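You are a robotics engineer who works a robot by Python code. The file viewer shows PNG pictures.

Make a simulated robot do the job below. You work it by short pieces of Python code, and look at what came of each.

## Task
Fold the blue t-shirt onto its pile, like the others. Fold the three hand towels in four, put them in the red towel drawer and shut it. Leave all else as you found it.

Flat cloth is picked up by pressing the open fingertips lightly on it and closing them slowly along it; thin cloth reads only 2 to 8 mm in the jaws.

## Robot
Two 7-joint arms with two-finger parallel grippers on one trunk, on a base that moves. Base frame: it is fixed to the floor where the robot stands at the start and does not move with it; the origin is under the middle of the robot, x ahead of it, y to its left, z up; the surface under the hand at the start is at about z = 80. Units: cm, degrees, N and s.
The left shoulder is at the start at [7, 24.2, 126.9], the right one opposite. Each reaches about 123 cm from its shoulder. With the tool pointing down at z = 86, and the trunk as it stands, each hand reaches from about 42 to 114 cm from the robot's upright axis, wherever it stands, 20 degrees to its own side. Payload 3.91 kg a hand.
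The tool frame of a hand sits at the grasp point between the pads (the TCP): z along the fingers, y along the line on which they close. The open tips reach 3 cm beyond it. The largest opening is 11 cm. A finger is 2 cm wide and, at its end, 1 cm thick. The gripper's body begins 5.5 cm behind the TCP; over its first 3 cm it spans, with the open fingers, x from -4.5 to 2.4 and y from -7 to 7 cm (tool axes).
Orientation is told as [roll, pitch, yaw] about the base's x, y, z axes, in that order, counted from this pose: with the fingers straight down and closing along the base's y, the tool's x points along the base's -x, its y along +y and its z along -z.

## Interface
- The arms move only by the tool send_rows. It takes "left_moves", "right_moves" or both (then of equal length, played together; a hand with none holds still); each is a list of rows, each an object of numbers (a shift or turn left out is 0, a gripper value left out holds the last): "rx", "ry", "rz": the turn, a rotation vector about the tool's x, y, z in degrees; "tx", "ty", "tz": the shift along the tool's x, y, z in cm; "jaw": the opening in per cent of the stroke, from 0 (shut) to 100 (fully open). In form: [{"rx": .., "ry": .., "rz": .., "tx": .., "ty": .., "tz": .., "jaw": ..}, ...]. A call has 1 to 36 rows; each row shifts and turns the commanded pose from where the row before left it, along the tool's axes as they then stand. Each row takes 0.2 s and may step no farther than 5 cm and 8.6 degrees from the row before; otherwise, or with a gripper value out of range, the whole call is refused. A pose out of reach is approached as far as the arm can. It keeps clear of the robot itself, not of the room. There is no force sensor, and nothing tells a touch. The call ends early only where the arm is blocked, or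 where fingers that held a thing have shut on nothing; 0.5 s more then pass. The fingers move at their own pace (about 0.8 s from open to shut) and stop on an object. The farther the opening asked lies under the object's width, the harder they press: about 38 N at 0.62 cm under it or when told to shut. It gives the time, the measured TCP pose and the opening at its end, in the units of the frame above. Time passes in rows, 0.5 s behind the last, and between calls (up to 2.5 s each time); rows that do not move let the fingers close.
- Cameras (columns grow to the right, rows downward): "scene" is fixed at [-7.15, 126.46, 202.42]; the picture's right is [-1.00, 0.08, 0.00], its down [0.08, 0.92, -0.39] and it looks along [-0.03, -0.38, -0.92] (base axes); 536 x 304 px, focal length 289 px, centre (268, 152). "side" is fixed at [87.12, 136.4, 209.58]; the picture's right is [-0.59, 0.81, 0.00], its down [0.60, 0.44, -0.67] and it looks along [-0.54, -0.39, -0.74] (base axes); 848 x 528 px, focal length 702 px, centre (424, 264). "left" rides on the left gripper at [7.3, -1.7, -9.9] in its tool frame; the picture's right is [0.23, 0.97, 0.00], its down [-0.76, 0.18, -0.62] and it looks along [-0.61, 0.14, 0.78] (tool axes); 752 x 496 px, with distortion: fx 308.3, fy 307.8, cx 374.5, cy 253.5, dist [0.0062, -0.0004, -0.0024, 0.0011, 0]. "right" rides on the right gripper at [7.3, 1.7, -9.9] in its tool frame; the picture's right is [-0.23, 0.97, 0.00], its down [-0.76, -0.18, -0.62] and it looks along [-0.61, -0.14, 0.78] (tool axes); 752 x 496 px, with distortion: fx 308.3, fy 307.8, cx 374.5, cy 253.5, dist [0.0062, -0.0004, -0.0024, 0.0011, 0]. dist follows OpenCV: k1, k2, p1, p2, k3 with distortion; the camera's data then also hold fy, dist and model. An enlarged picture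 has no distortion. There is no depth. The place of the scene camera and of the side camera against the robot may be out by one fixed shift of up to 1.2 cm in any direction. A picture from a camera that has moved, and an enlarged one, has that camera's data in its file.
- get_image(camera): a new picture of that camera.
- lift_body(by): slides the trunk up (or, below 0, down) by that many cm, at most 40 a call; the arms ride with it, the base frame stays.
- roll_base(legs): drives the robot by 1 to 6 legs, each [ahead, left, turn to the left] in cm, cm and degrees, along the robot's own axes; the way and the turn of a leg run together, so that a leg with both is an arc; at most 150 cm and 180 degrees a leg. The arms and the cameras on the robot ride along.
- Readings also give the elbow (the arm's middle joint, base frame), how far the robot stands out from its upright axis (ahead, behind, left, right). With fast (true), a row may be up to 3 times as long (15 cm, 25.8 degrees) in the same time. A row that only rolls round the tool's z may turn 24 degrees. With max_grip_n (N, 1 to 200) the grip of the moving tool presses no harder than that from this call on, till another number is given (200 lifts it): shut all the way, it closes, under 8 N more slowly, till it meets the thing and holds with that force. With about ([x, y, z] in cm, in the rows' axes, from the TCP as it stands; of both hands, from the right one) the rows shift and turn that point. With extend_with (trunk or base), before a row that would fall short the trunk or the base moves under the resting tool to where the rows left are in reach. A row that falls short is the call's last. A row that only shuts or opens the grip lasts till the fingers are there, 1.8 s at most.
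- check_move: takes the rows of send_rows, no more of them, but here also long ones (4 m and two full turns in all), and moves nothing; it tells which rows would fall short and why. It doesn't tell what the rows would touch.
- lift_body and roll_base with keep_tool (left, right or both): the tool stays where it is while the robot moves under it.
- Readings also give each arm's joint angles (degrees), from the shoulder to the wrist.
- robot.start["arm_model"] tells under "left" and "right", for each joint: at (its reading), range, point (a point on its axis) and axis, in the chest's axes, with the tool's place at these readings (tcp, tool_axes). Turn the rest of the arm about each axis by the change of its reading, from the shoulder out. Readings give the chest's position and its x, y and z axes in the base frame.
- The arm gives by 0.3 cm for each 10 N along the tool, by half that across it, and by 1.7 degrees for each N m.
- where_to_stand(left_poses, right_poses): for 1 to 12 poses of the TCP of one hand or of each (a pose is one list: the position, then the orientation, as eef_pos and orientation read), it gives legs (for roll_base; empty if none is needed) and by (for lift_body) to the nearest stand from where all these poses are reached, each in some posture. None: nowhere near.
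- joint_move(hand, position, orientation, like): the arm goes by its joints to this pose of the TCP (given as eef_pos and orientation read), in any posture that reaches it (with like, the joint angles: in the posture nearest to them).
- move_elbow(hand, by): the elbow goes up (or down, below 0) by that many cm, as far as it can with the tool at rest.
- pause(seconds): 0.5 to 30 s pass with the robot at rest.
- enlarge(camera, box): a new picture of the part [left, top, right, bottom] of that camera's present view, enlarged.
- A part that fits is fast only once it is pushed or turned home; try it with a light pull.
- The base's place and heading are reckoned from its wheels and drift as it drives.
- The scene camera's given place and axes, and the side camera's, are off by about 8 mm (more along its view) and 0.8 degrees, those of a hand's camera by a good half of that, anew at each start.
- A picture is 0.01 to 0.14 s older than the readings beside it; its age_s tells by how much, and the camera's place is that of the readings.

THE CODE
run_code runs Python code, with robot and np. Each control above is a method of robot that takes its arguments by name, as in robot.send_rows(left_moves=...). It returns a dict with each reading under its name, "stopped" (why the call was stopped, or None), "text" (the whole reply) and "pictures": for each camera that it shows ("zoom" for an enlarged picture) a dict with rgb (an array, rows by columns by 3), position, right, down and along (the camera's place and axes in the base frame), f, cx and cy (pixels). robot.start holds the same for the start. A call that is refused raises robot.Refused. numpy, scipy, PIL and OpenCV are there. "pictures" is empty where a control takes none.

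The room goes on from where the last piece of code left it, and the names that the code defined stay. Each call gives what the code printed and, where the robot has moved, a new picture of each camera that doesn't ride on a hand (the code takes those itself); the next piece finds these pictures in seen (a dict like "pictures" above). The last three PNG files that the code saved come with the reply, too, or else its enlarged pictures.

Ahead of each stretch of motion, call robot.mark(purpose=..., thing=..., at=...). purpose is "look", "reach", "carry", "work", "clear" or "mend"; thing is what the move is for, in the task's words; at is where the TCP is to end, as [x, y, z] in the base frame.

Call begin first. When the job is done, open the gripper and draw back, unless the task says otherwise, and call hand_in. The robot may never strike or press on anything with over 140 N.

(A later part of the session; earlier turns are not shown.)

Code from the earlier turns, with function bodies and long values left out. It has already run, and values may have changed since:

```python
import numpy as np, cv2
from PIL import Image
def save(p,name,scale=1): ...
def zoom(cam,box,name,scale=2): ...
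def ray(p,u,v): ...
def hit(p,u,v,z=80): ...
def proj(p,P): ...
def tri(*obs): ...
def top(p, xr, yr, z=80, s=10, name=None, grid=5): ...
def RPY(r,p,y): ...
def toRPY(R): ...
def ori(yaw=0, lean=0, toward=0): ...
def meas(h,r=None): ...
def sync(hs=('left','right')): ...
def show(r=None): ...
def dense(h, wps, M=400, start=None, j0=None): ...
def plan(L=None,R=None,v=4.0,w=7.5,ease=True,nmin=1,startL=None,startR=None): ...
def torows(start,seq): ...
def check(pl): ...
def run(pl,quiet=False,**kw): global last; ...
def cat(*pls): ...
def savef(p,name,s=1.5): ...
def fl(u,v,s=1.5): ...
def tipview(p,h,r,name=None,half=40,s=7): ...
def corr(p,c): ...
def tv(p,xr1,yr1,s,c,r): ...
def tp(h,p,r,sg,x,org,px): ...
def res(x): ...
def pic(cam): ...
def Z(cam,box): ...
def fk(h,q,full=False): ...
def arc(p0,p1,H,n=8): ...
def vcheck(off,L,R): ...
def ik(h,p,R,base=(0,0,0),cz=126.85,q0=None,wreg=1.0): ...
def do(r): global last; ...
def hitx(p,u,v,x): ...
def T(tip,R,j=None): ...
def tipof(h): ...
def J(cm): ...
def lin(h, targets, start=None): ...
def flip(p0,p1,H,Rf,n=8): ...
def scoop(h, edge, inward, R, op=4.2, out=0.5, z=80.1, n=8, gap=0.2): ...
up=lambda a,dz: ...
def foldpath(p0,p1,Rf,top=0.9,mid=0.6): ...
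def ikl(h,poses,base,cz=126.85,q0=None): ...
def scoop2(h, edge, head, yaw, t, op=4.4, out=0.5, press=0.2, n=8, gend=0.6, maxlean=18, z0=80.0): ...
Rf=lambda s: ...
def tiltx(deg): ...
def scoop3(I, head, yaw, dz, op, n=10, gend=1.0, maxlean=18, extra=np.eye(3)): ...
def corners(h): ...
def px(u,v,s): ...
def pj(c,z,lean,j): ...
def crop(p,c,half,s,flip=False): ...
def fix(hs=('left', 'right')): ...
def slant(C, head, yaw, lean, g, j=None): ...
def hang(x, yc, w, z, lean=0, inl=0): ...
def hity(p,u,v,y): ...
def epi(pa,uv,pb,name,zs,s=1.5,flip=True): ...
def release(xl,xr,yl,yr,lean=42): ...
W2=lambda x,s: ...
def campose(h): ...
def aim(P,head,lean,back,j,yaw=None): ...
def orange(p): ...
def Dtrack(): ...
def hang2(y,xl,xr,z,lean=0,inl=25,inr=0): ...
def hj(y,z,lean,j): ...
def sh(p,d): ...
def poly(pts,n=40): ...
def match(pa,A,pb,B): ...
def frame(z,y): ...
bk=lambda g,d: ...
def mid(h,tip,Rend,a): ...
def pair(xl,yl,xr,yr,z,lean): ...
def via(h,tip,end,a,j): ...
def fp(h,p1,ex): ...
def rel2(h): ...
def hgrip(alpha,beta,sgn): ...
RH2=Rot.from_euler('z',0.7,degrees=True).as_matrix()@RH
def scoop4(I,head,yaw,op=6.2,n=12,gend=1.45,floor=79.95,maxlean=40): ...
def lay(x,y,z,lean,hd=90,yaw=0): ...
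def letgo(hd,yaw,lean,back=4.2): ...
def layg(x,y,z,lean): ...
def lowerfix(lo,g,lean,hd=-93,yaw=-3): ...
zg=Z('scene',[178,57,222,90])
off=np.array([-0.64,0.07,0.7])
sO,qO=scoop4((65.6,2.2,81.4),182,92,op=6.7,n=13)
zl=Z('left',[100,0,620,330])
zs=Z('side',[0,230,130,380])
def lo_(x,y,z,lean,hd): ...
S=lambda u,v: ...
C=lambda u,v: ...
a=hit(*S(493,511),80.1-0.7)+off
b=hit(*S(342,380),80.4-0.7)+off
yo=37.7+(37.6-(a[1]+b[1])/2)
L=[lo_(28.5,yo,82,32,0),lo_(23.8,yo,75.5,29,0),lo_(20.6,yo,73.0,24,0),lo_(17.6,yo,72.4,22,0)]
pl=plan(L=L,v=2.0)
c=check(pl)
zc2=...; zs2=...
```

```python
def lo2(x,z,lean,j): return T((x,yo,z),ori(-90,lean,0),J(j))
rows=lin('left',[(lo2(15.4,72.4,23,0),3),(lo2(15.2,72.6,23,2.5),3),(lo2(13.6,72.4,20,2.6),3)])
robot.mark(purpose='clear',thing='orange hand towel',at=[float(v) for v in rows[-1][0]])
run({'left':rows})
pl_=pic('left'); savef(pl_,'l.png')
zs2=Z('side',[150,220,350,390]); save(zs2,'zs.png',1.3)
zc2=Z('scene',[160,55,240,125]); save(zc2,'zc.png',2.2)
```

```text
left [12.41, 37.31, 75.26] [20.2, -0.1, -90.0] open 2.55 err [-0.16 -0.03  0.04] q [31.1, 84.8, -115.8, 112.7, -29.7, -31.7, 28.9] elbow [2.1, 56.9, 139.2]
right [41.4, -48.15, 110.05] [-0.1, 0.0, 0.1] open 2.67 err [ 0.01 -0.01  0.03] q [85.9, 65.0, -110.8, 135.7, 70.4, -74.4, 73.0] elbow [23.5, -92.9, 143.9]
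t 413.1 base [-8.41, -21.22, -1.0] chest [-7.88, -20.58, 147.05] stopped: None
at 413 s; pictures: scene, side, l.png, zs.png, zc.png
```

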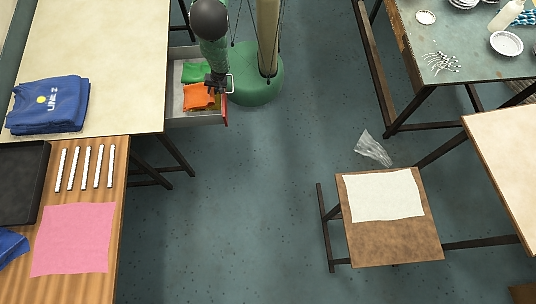

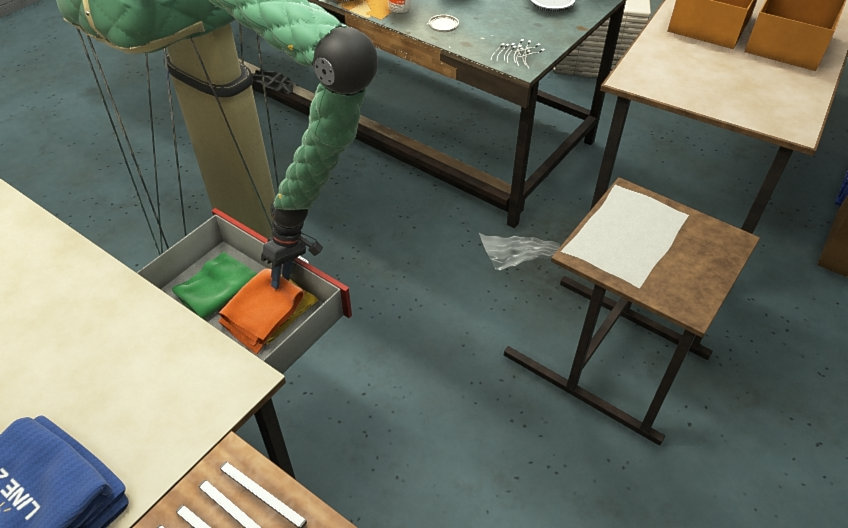

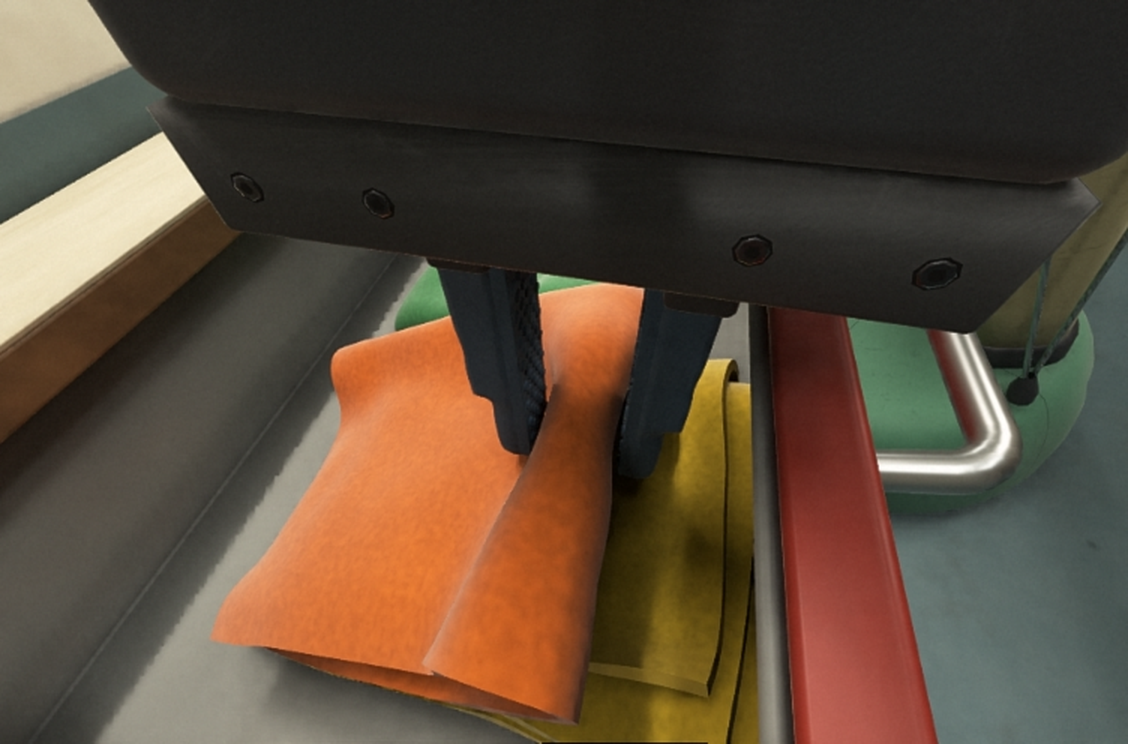

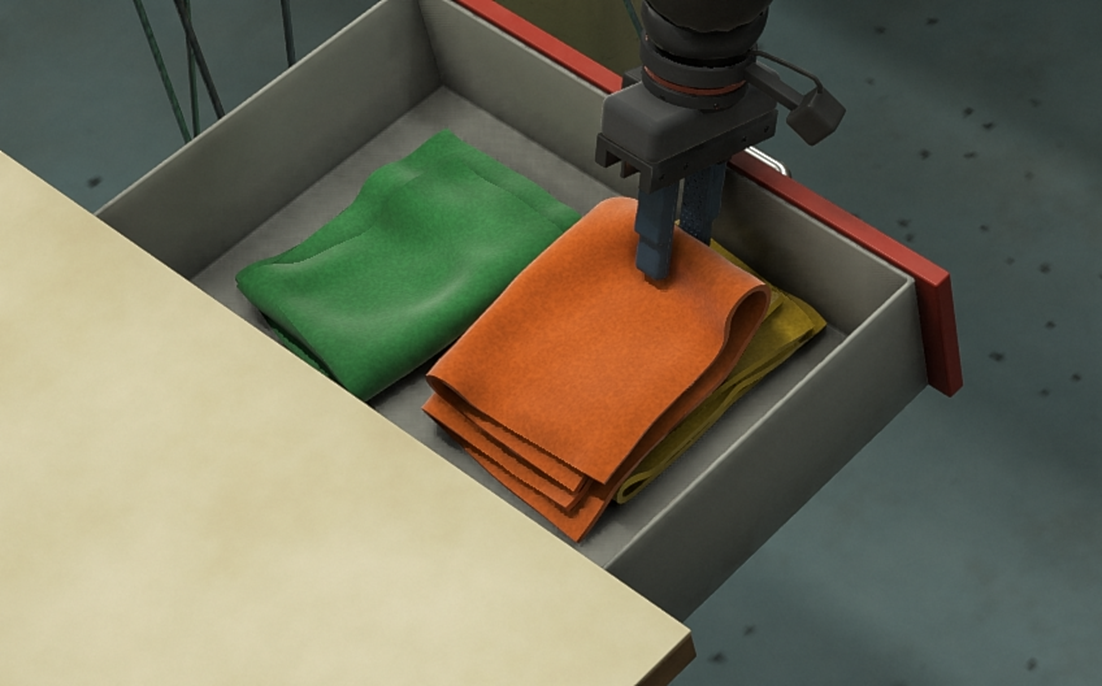

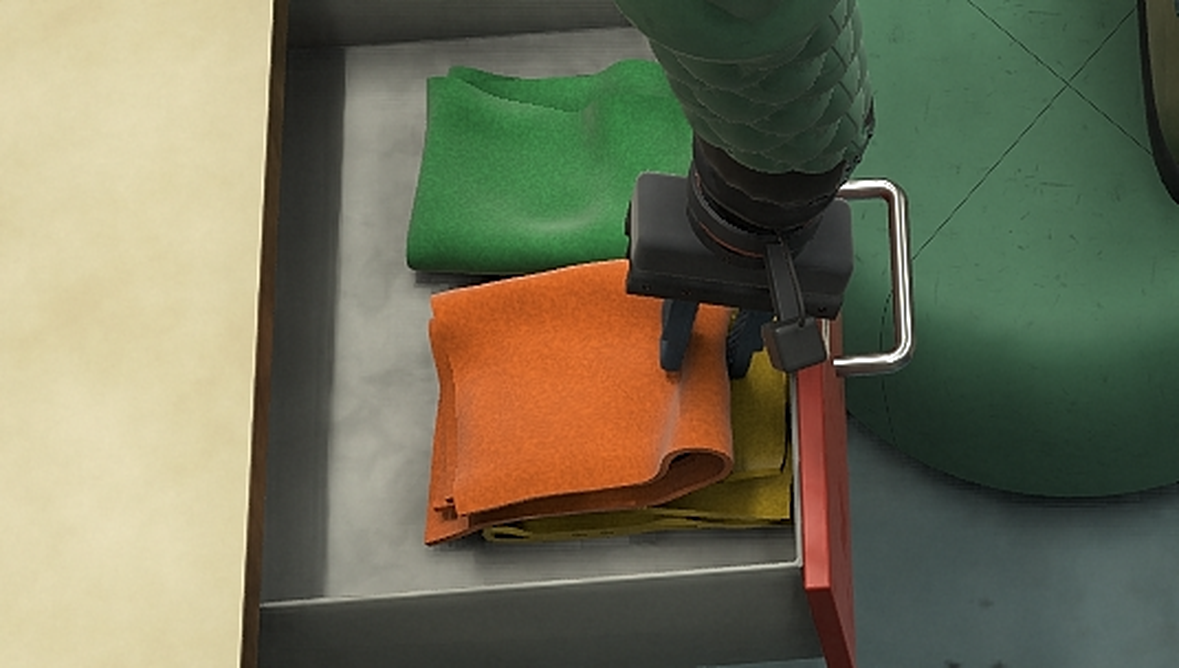

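```python
rows=lin('left',[(lo2(12.7,73.6,17,3.0),2),(lo2(11.0,78.5,20,3.0),3)])
robot.mark(purpose='clear',thing='orange hand towel',at=[float(v) for v in rows[-1][0]])
run({'left':rows})
pl_=pic('left'); savef(pl_,'l.png')
zs2=Z('side',[150,220,350,390]); save(zs2,'zs.png',1.3)
zc2=Z('scene',[160,55,240,125]); save(zc2,'zc.png',2.2)
```

```text
left [9.78, 37.29, 81.37] [20.1, -0.2, -89.9] open 3.03 err [-0.19 -0.05  0.05] q [31.0, 91.9, -115.9, 119.9, -30.1, -31.6, 26.1] elbow [-1.4, 57.6, 145.0]
right [41.4, -48.15, 110.05] [-0.1, 0.0, 0.1] open 2.67 err [ 0.01 -0.01  0.03] q [85.9, 65.0, -110.8, 135.6, 70.4, -74.4, 73.0] elbow [23.5, -92.9, 143.9]
t 415.0 base [-8.41, -21.22, -1.0] chest [-7.94, -20.6, 147.04] stopped: None
at 415 s; pictures: scene, side, l.png, zs.png, zc.png
```

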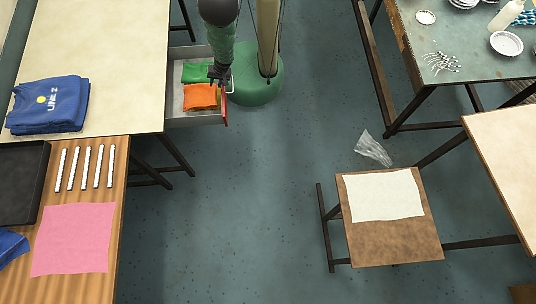

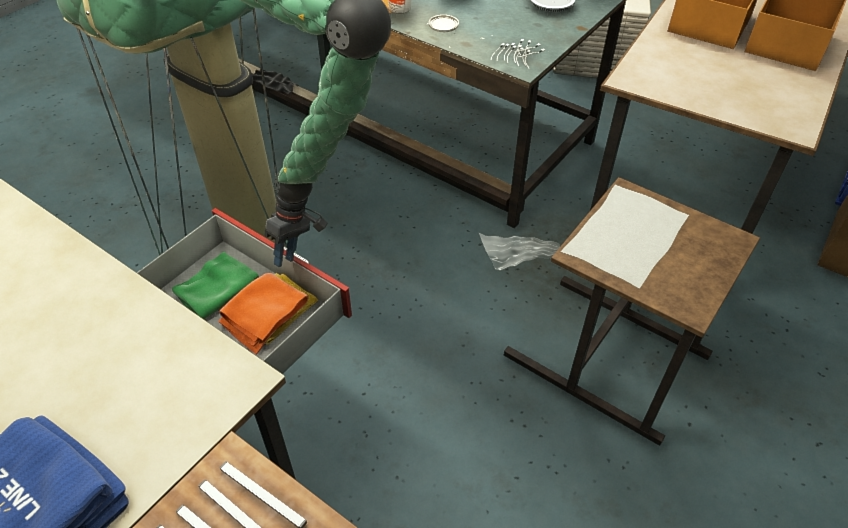

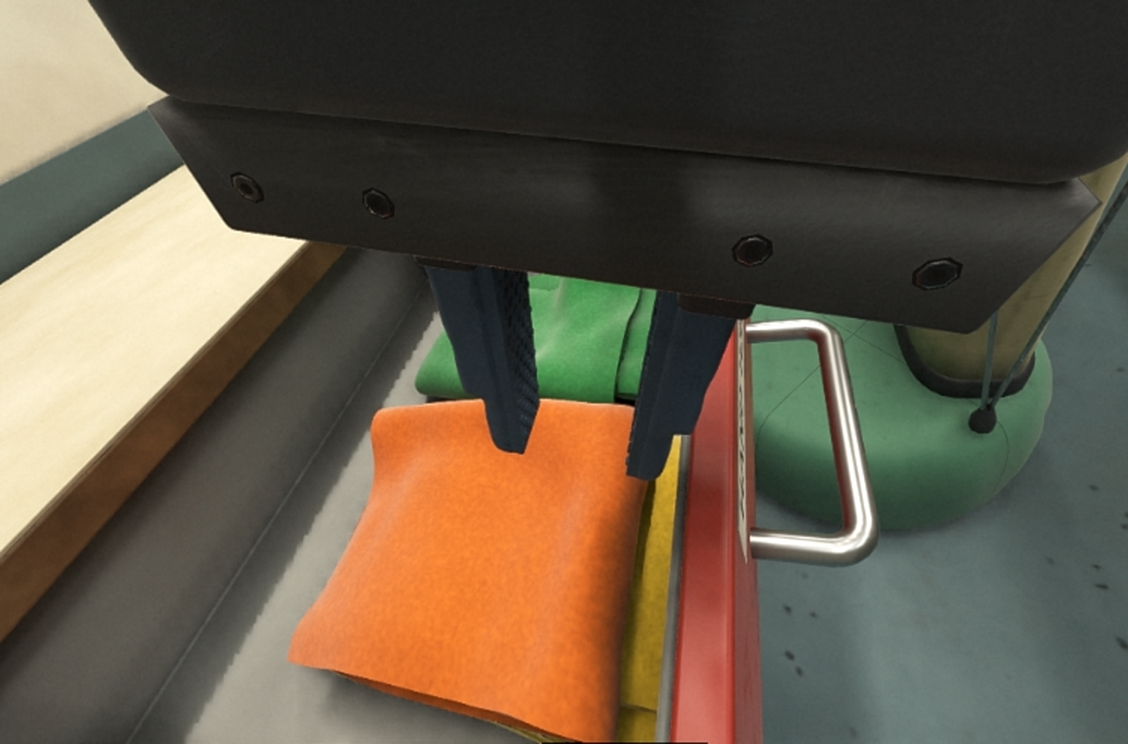

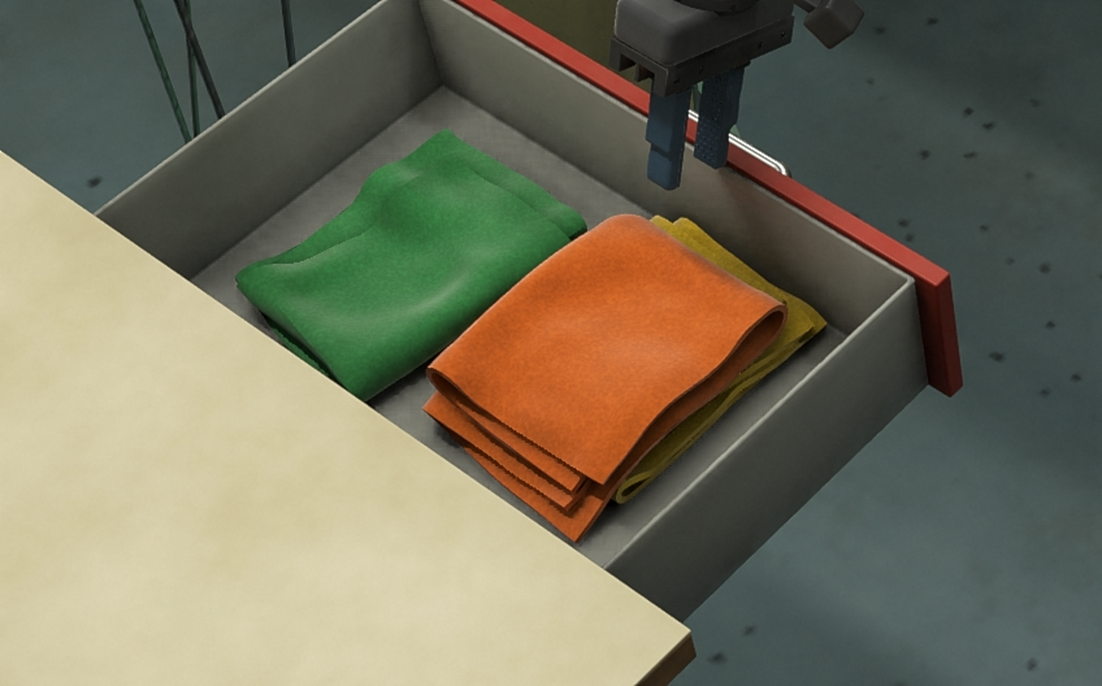

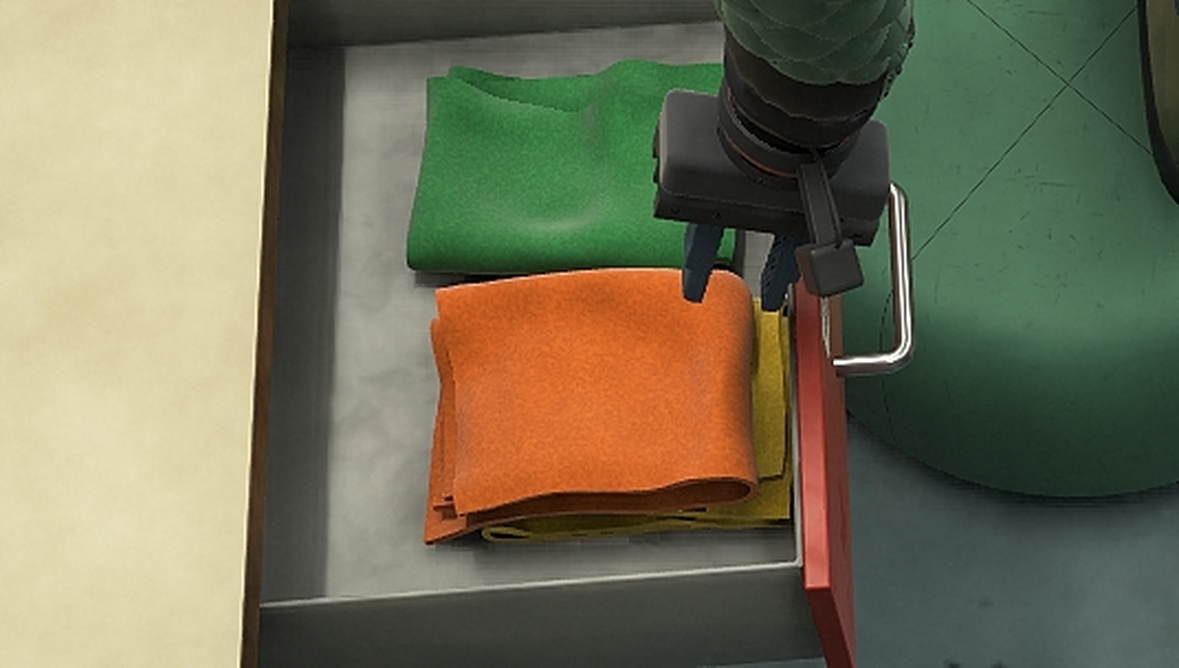

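```python
S=lambda u,v:(zs2,*px(u,v,1.3)); C=lambda u,v:(zc2,*px(u,v,2.2))
for n,a,b in [('o top corner',(601,482),(456,514)),('o 2nd',(575,492),(447,503)),('o bottom corner',(581,540),(425,545)),('o top far loop',(429,372),(436,290)),('o bottom far',(422,408),(431,322)),('o spine +y',(786,312),(757,488)),('o spine top',(765,305),(720,480)),('y corner',(827,327),(790,520)),('y far loop',(620,498),(484,535))]:
    X,e=tri(S(*a),C(*b)); print(n,np.round(X+off,1),e)
zl=Z('left',[290,215,480,320]); savef(zl,'zl.png',1.5)
zs3=Z('side',[215,285,325,365]); save(zs3,'zs.png',1.4)
zc3=Z('scene',[178,78,226,118]); save(zc3,'zc.png',2.2)
```

```text
o top corner [27.4 44.7 70.5] [0.0, 0.0]
o 2nd [28.3 43.1 69.1] [0.01, 0.01]
o bottom corner [29.9 44.7 67.5] [0.06, 0.06]
o top far loop [28.4 31.  72. ] [0.13, 0.13]
o bottom far [29.4 30.8 69.1] [0.06, 0.06]
o spine +y [10.8 44.3 70.3] [0.03, 0.03]
o spine top [12.5 44.8 72.7] [0.25, 0.25]
y corner [ 9.2 45.9 68.7] [0.31, 0.31]
y far loop [26.5 44.7 68. ] [0.08, 0.08]
at 415 s; pictures: zl.png, zs.png, zc.png
```

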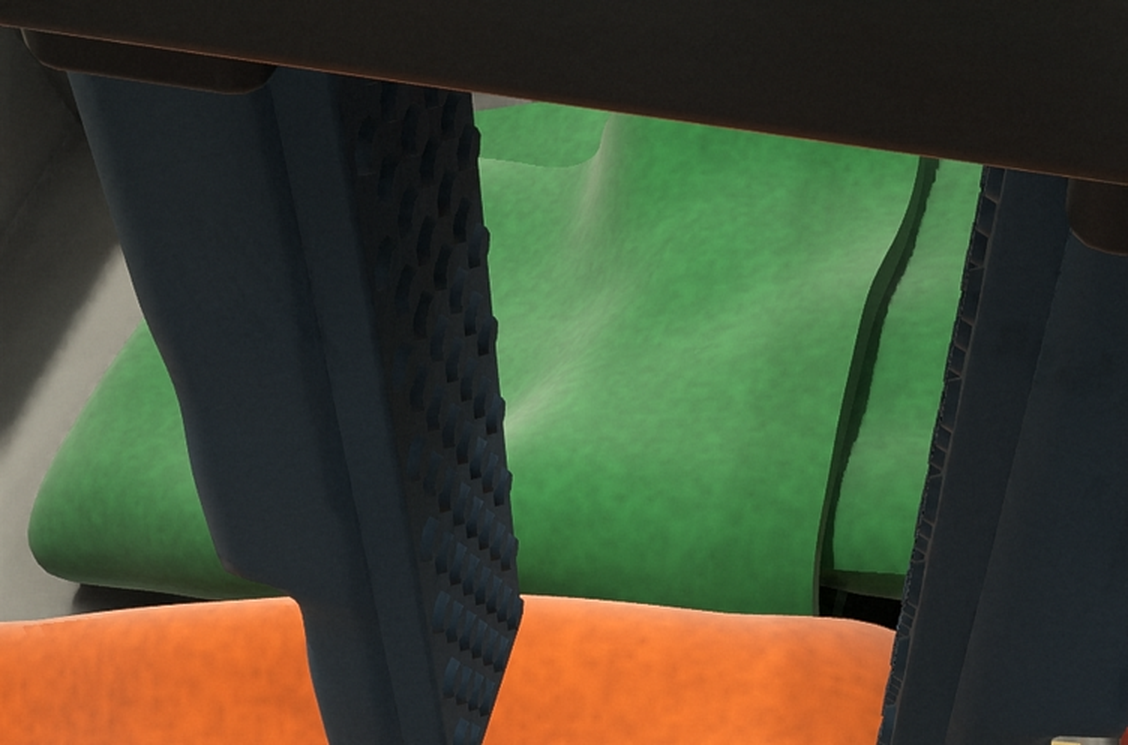

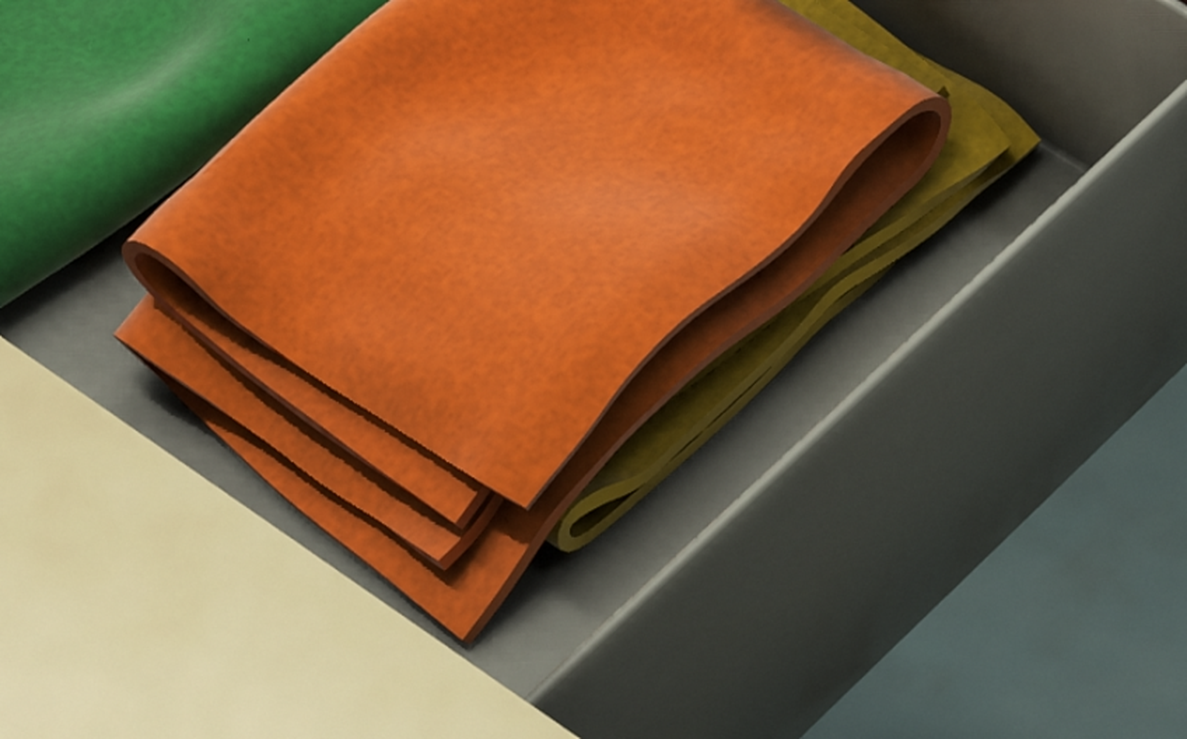

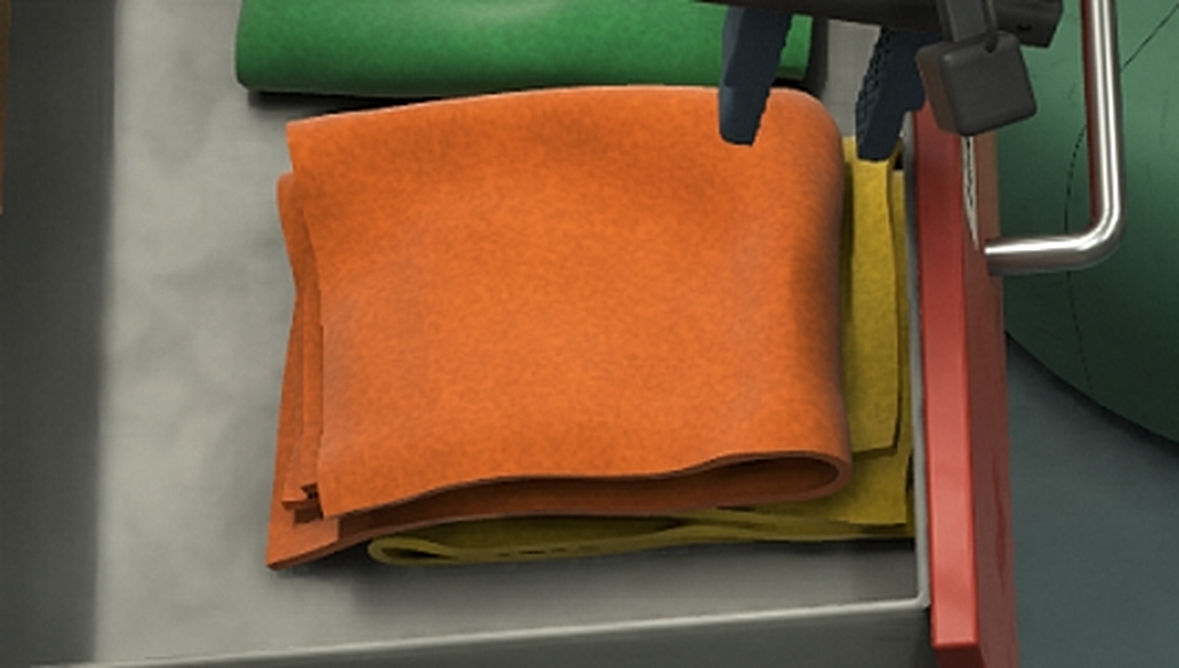

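```python
from scipy.ndimage import gaussian_filter, uniform_filter
def g32(p):
    im=top(p,xr,yr,zz,ss,None,0).astype(np.float32); return im[...,1]
xr=(9.5,33);yr=(10,31);ss=12
zsA=Z('side',[160,235,300,335]); zcA=zg
best=[]
zsw=np.arange(65.4,71.6,0.1)
for zz in zsw:
    a=g32(zsA); b=g32(zcA)
    a=gaussian_filter(a,1.0)-gaussian_filter(a,4); b=gaussian_filter(b,0.8)-gaussian_filter(b,4)
    w=7
    n=gaussian_filter(a*b,w)/np.sqrt(gaussian_filter(a*a,w)*gaussian_filter(b*b,w)+1e-6)
    best.append(n)
best=np.array(best); H=zsw[best.argmax(0)]+0.7-66.65; Q=best.max(0)
zz=68; base_=top(zcA,xr,yr,zz,ss,None,0)
col=cv2.applyColorMap(np.clip(H/4.5*255,0,255).astype(np.uint8),cv2.COLORMAP_JET)[...,::-1].copy(); col[Q<0.3]//=4
Image.fromarray(np.hstack([base_,col])).resize((2*2*base_.shape[1],2*base_.shape[0])).save('h.png')
np.set_printoptions(linewidth=200)
print('y:',np.arange(31,10,-1.5)[1:])
for x in np.arange(31,10,-1.5):
    r=int((xr[1]-x)*ss); print(x,' '.join('%4.1f'%H[r,int((yr[1]-y)*ss)] if Q[r,int((yr[1]-y)*ss)]>0.3 else '   .' for y in np.arange(31,10,-1.5)[1:]))
```

```text
y: [29.5 28.  26.5 25.  23.5 22.  20.5 19.  17.5 16.  14.5 13.  11.5]
31.0    .  1.1  1.1  1.8  1.8  1.9  1.8  0.9  0.8  0.6  0.4  0.4  0.4
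29.5    .  0.9  0.1  2.9  2.9    .    .  5.5    .    .  2.3    .  1.9
28.0  3.6  1.2 -0.1 -0.4  2.7    .  2.0  2.0  2.3  2.5  2.7    .  1.9
26.5  5.5  2.1  0.6  2.8  2.4  2.0  1.9  1.8  2.1  2.1  2.0    .  1.9
25.0    .    .  3.0  2.8  2.1  1.9  1.8  1.9  2.1  1.9  1.6  1.6  1.9
23.5    .    .  3.0  2.8  1.9  1.9  1.8  1.9  2.0  1.7  1.6    .  1.9
22.0    .    .  3.1  2.8  2.0  2.0  1.9  1.9  2.0  1.5  1.5  1.4  1.9
20.5    .    .  3.2  3.2  2.5  2.3  2.3  2.8  2.9  1.9  1.7  1.4  1.9
19.0  5.3    .  3.1  3.1  2.7  2.7  2.8  3.1  3.9  2.6  2.4  2.2  1.9
17.5    .    .  2.9  2.9  2.8  2.7  2.8  2.9  2.9  2.4  2.3  2.4  1.9
16.0    .    .  2.8  2.8  2.8  2.7  2.6  2.4  2.6  2.7  1.9 -0.2  1.9
14.5    .  5.1  5.1  5.3  2.9  2.8  2.5  2.3  2.3  2.6  1.8    .  1.9
13.0    .    .  5.5  5.4  5.2  4.9  4.7  5.4  1.5  1.4    .    .  1.9
11.5  4.3    .  2.0  5.5  5.4  5.4  5.4  1.5  1.5  1.5  4.5    .  1.9
at 415 s; pictures: h.png
```

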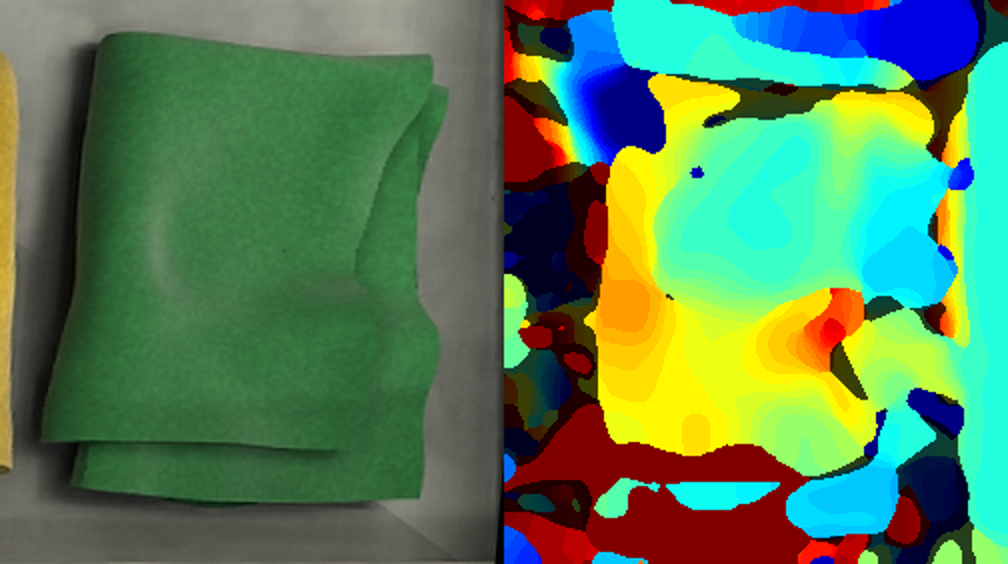

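```python
fix(['left'])
Rp=ori(-90)
def pat(x,y,z,j): return T((x,y,z),Rp,J(j))
L=[T((15,29,77.5),ori(-90,10,0),J(2.4)),pat(18.6,19.5,74,1.8),pat(18.8,18.2,70.5,1.8)]
pl=plan(L=L,v=3.5)
pl['left']+=lin('left',[(pat(18.8,18.2,68.6,1.8),2),(pat(18.8,18.2,67.95,1.8),2)],start=pl['left'][-1])
c=check(pl)
if 'every row' in c['text']:
    robot.mark(purpose='work',thing='green hand towel',at=[18.8,18.2,70.95])
    run(pl)
    print(tipof('left'))
    pl_=pic('left'); savef(pl_,'l.png')
    zs3=Z('side',[160,235,300,335]); save(zs3,'zs.png',1.4)
```

```text
12 rows; every row is in reach
left [18.82, 18.13, 71.19] [-0.1, 0.1, -89.8] open 1.74 err [ 0.02 -0.07  0.24] q [39.2, 66.8, -114.3, 115.6, 22.7, -46.7, -5.6] elbow [13.4, 51.6, 127.2]
right [41.38, -48.26, 110.02] [-0.1, 0.0, 0.1] open 2.67 err [-0.01 -0.12  0.  ] q [85.9, 65.1, -110.8, 135.8, 70.3, -74.5, 73.1] elbow [23.5, -92.9, 143.9]
t 417.8 base [-8.41, -21.22, -1.0] chest [-7.78, -20.78, 147.0] stopped: None
[18.81 18.14 68.19]
at 418 s; pictures: scene, side, l.png, zs.png
```

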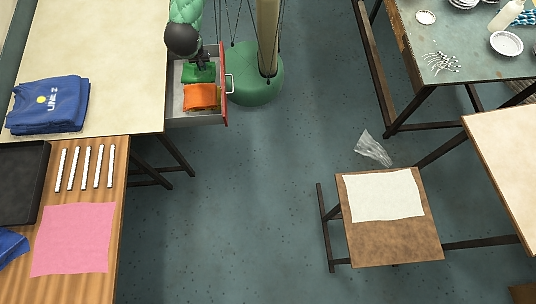

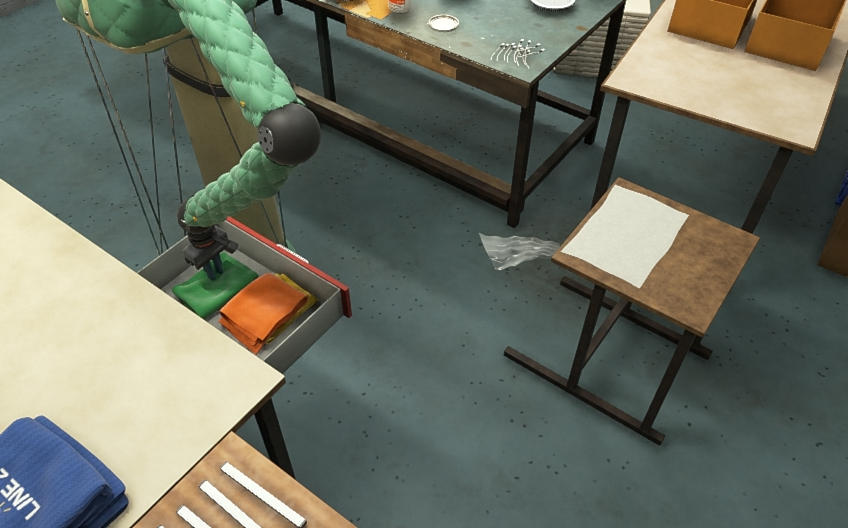

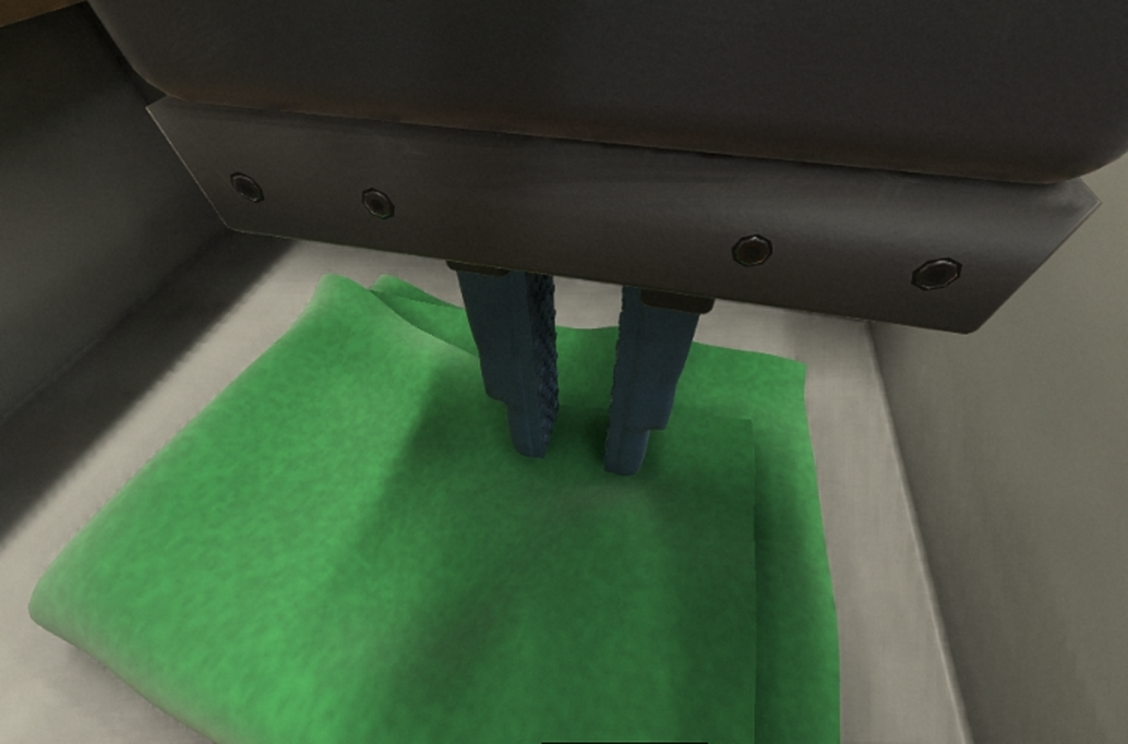

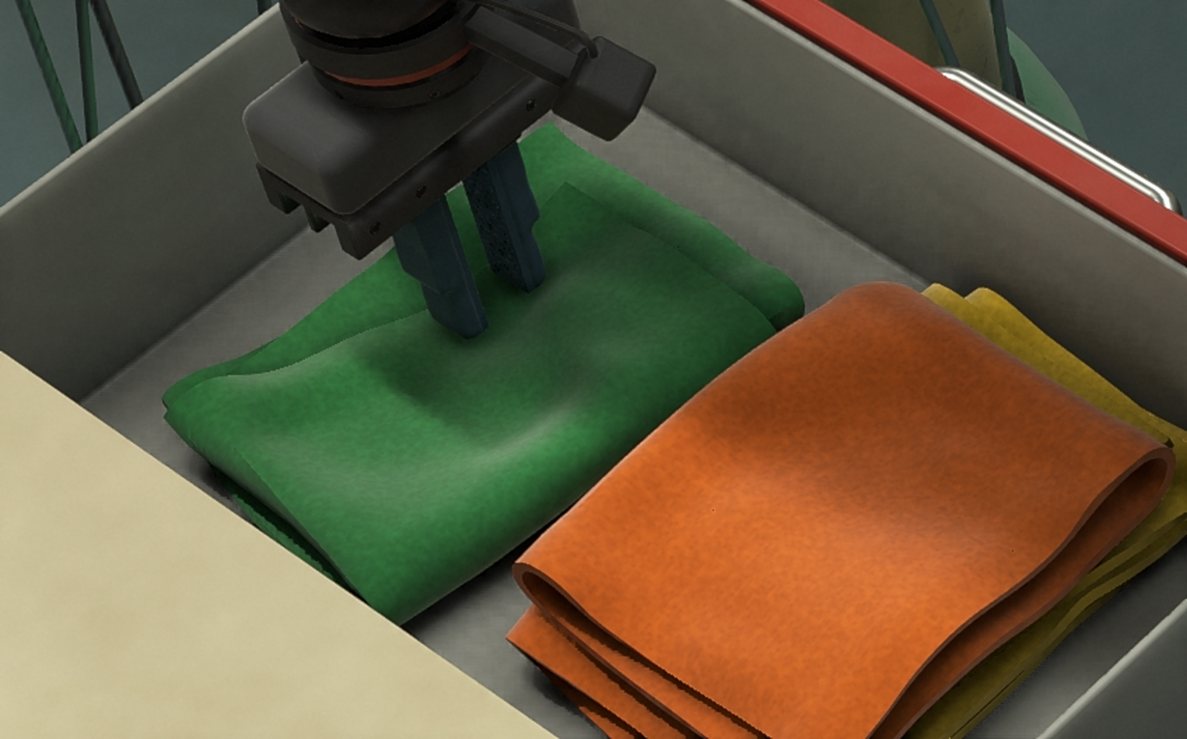

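```python
zl=Z('left',[150,0,420,290]); savef(zl,'zl.png',1.5)
zsB=Z('side',[185,240,275,310]); save(zsB,'zs.png',1.4)
import copy
def shifted(p,o):
    q=dict(p); q['position']=np.array(p['position'],float)+o; return q
zsS=shifted(zsB,off)
xr=(9.5,22);yr=(11,29);ss=14
res={}
for dx in (-0.3,-0.15,0,0.15,0.3):
    zq=shifted(zsS,np.array([dx,0,0])); best=[]
    zsw=np.arange(66.4,70.8,0.08)
    for zz in zsw:
        a=g32(zq); b=g32(zl)
        a=gaussian_filter(a,1.0)-gaussian_filter(a,4); b=gaussian_filter(b,1.2)-gaussian_filter(b,4)
        best.append(gaussian_filter(a*b,7)/np.sqrt(gaussian_filter(a*a,7)*gaussian_filter(b*b,7)+1e-6))
    best=np.array(best); res[dx]=(zsw[best.argmax(0)]-66.65,best.max(0)); print(dx,np.median(best.max(0)[60:130,60:150]))
dx=max(res,key=lambda k:np.median(res[k][1][60:130,60:150])); H,Q=res[dx]
ys=np.arange(26,12,-1.5); print('y:  ',ys)
for x in np.arange(21,10.5,-1.0):
    r=int((xr[1]-x)*ss); print(x,' '.join('%4.1f'%H[r,int((yr[1]-y)*ss)] if Q[r,int((yr[1]-y)*ss)]>0.35 else '   .' for y in ys))
```

```text
-0.3 0.39082184
-0.15 0.4925027
0 0.67474383
0.15 0.71333086
0.3 0.4868996
y:   [26.  24.5 23.  21.5 20.  18.5 17.  15.5 14.  12.5]
21.0    .    .  1.7  1.7  1.3  1.1    .    .    .    .
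20.0    .    .  1.8  1.7  1.3  1.2    .    .    .    .
19.0    .    .  2.3  2.0  1.4  1.2    .    .    .    .
18.0    .    .  2.4  2.1  1.4  1.2  2.0    .    .    .
17.0    .    .  2.4  2.1  1.7  1.2    .    .    .    .
16.0    .    .  2.5  2.2  1.8  1.3    .    .    .    .
15.0    .    .  2.5  2.3  1.9  1.5    .    .    .    .
14.0    .    .    .  2.5  1.9  1.8  2.3    .    .  2.5
13.0    .    .  2.5  1.7  1.7  1.6  1.9  1.7    .  3.2
12.0    .    .    .  1.3  1.3  1.3  1.3  0.9    .  3.3
11.0    .    .    .  0.6  1.0  0.6  0.9  0.1    .    .
at 418 s; pictures: zl.png, zs.png
```

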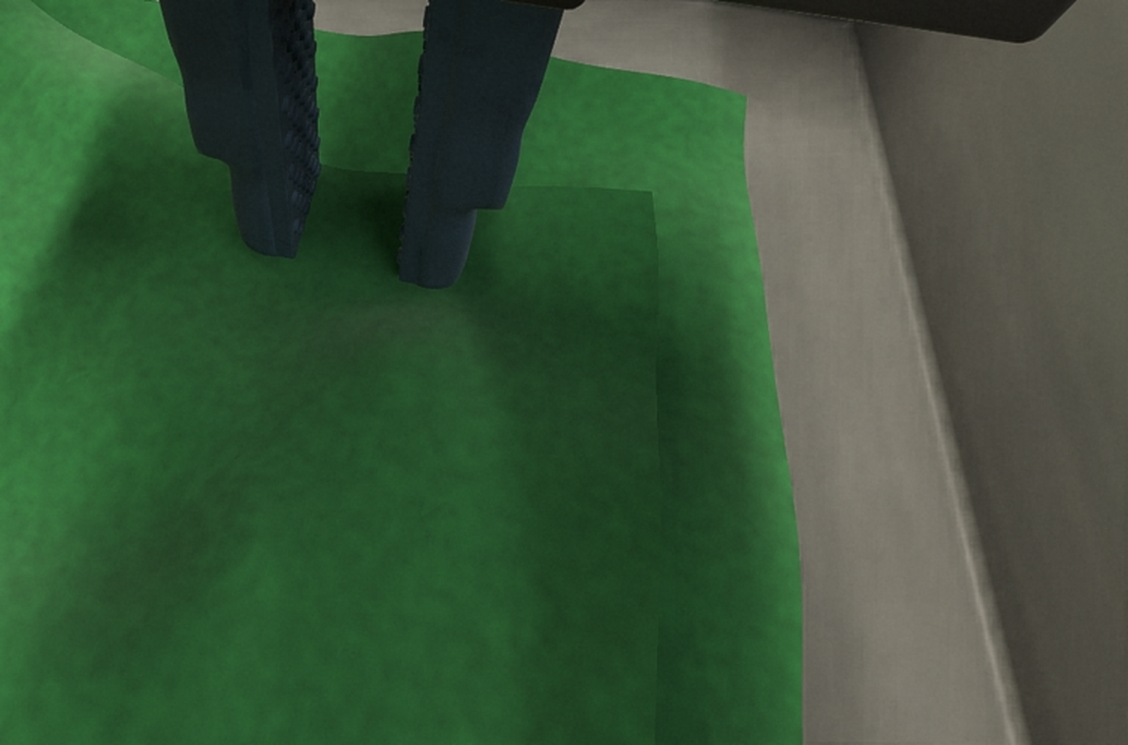

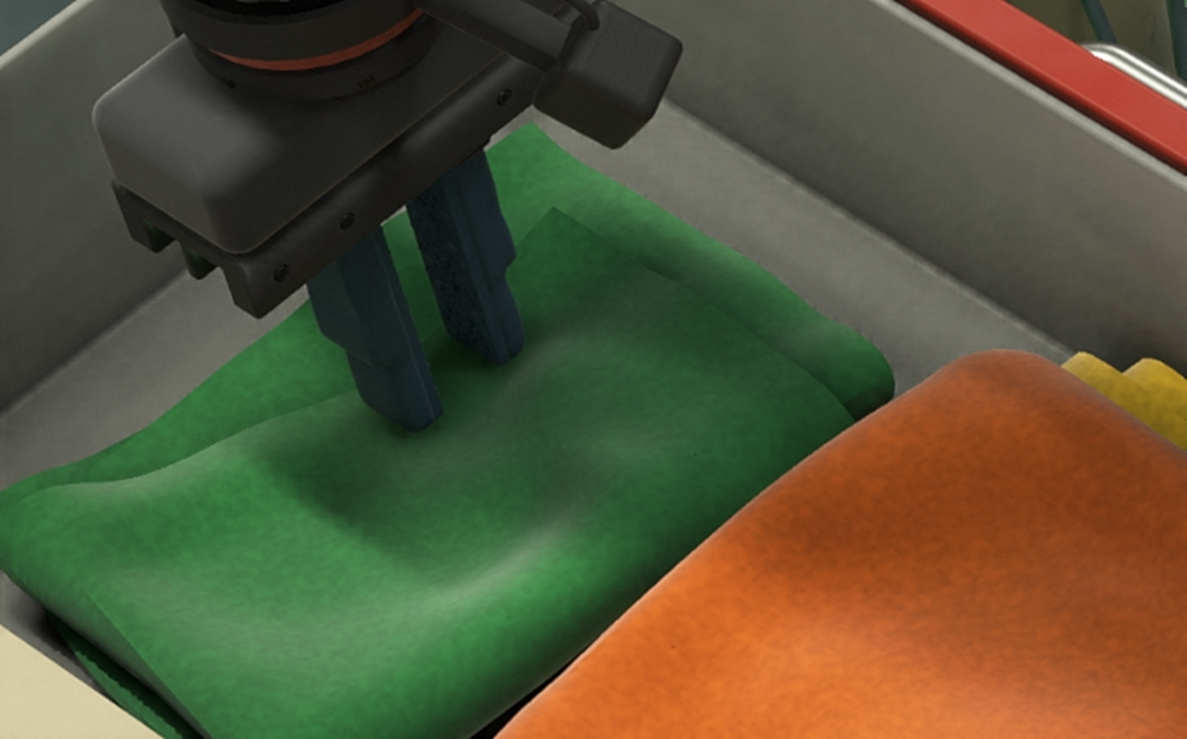

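```python
Hop=np.array([2.3,30.72,70.2])
g2=T(Hop+1.6*RH2[:,2],RH2,J(3.2))
L=[T((17.5,19.5,75.5),ori(-90,6,0),J(2.0)),T((9,25.5,82),ori(-90,28,0),J(2.6)),T((-1.5,30,79.5),ori(-90,52,0),J(3.2)),bk(g2,6)]
pl=plan(L=L,v=3.8)
c=check(pl)
if 'every row' in c['text']:
    robot.mark(purpose='reach',thing='red towel drawer',at=[float(v) for v in g2[0]])
    run(pl)
    pB=pic('left'); savef(pB,'l.png')
    zs2=Z('side',[150,220,350,390]); save(zs2,'zs.png',1.3)
    zc2=Z('scene',[160,50,240,125]); save(zc2,'zc.png',2.2)
    for q in (Hop+[0,5.9,0],Hop-[0,5.9,0]):
        u,v=proj(pB,q); print((751.5-u)*1.5,(495.5-v)*1.5)
```

```text
13 rows; every row is in reach
left [-4.34, 30.64, 73.23] [64.8, -0.1, -89.3] open 3.15 err [ 0.07  0.   -0.1 ] q [6.6, 65.0, -121.7, 97.9, -76.6, -94.8, 61.8] elbow [0.2, 51.0, 121.3]
right [41.39, -48.17, 110.05] [-0.1, 0.0, 0.1] open 2.67 err [ 0.   -0.03  0.03] q [85.9, 64.9, -110.8, 135.5, 70.5, -74.4, 73.0] elbow [23.6, -92.9, 143.9]
t 421.4 base [-8.41, -21.22, -1.0] chest [-8.02, -20.66, 147.03] stopped: None
533.2439942318922 679.8830262664545
603.1098864509414 378.1911839012229
at 421 s; pictures: scene, side, l.png, zs.png, zc.png
```

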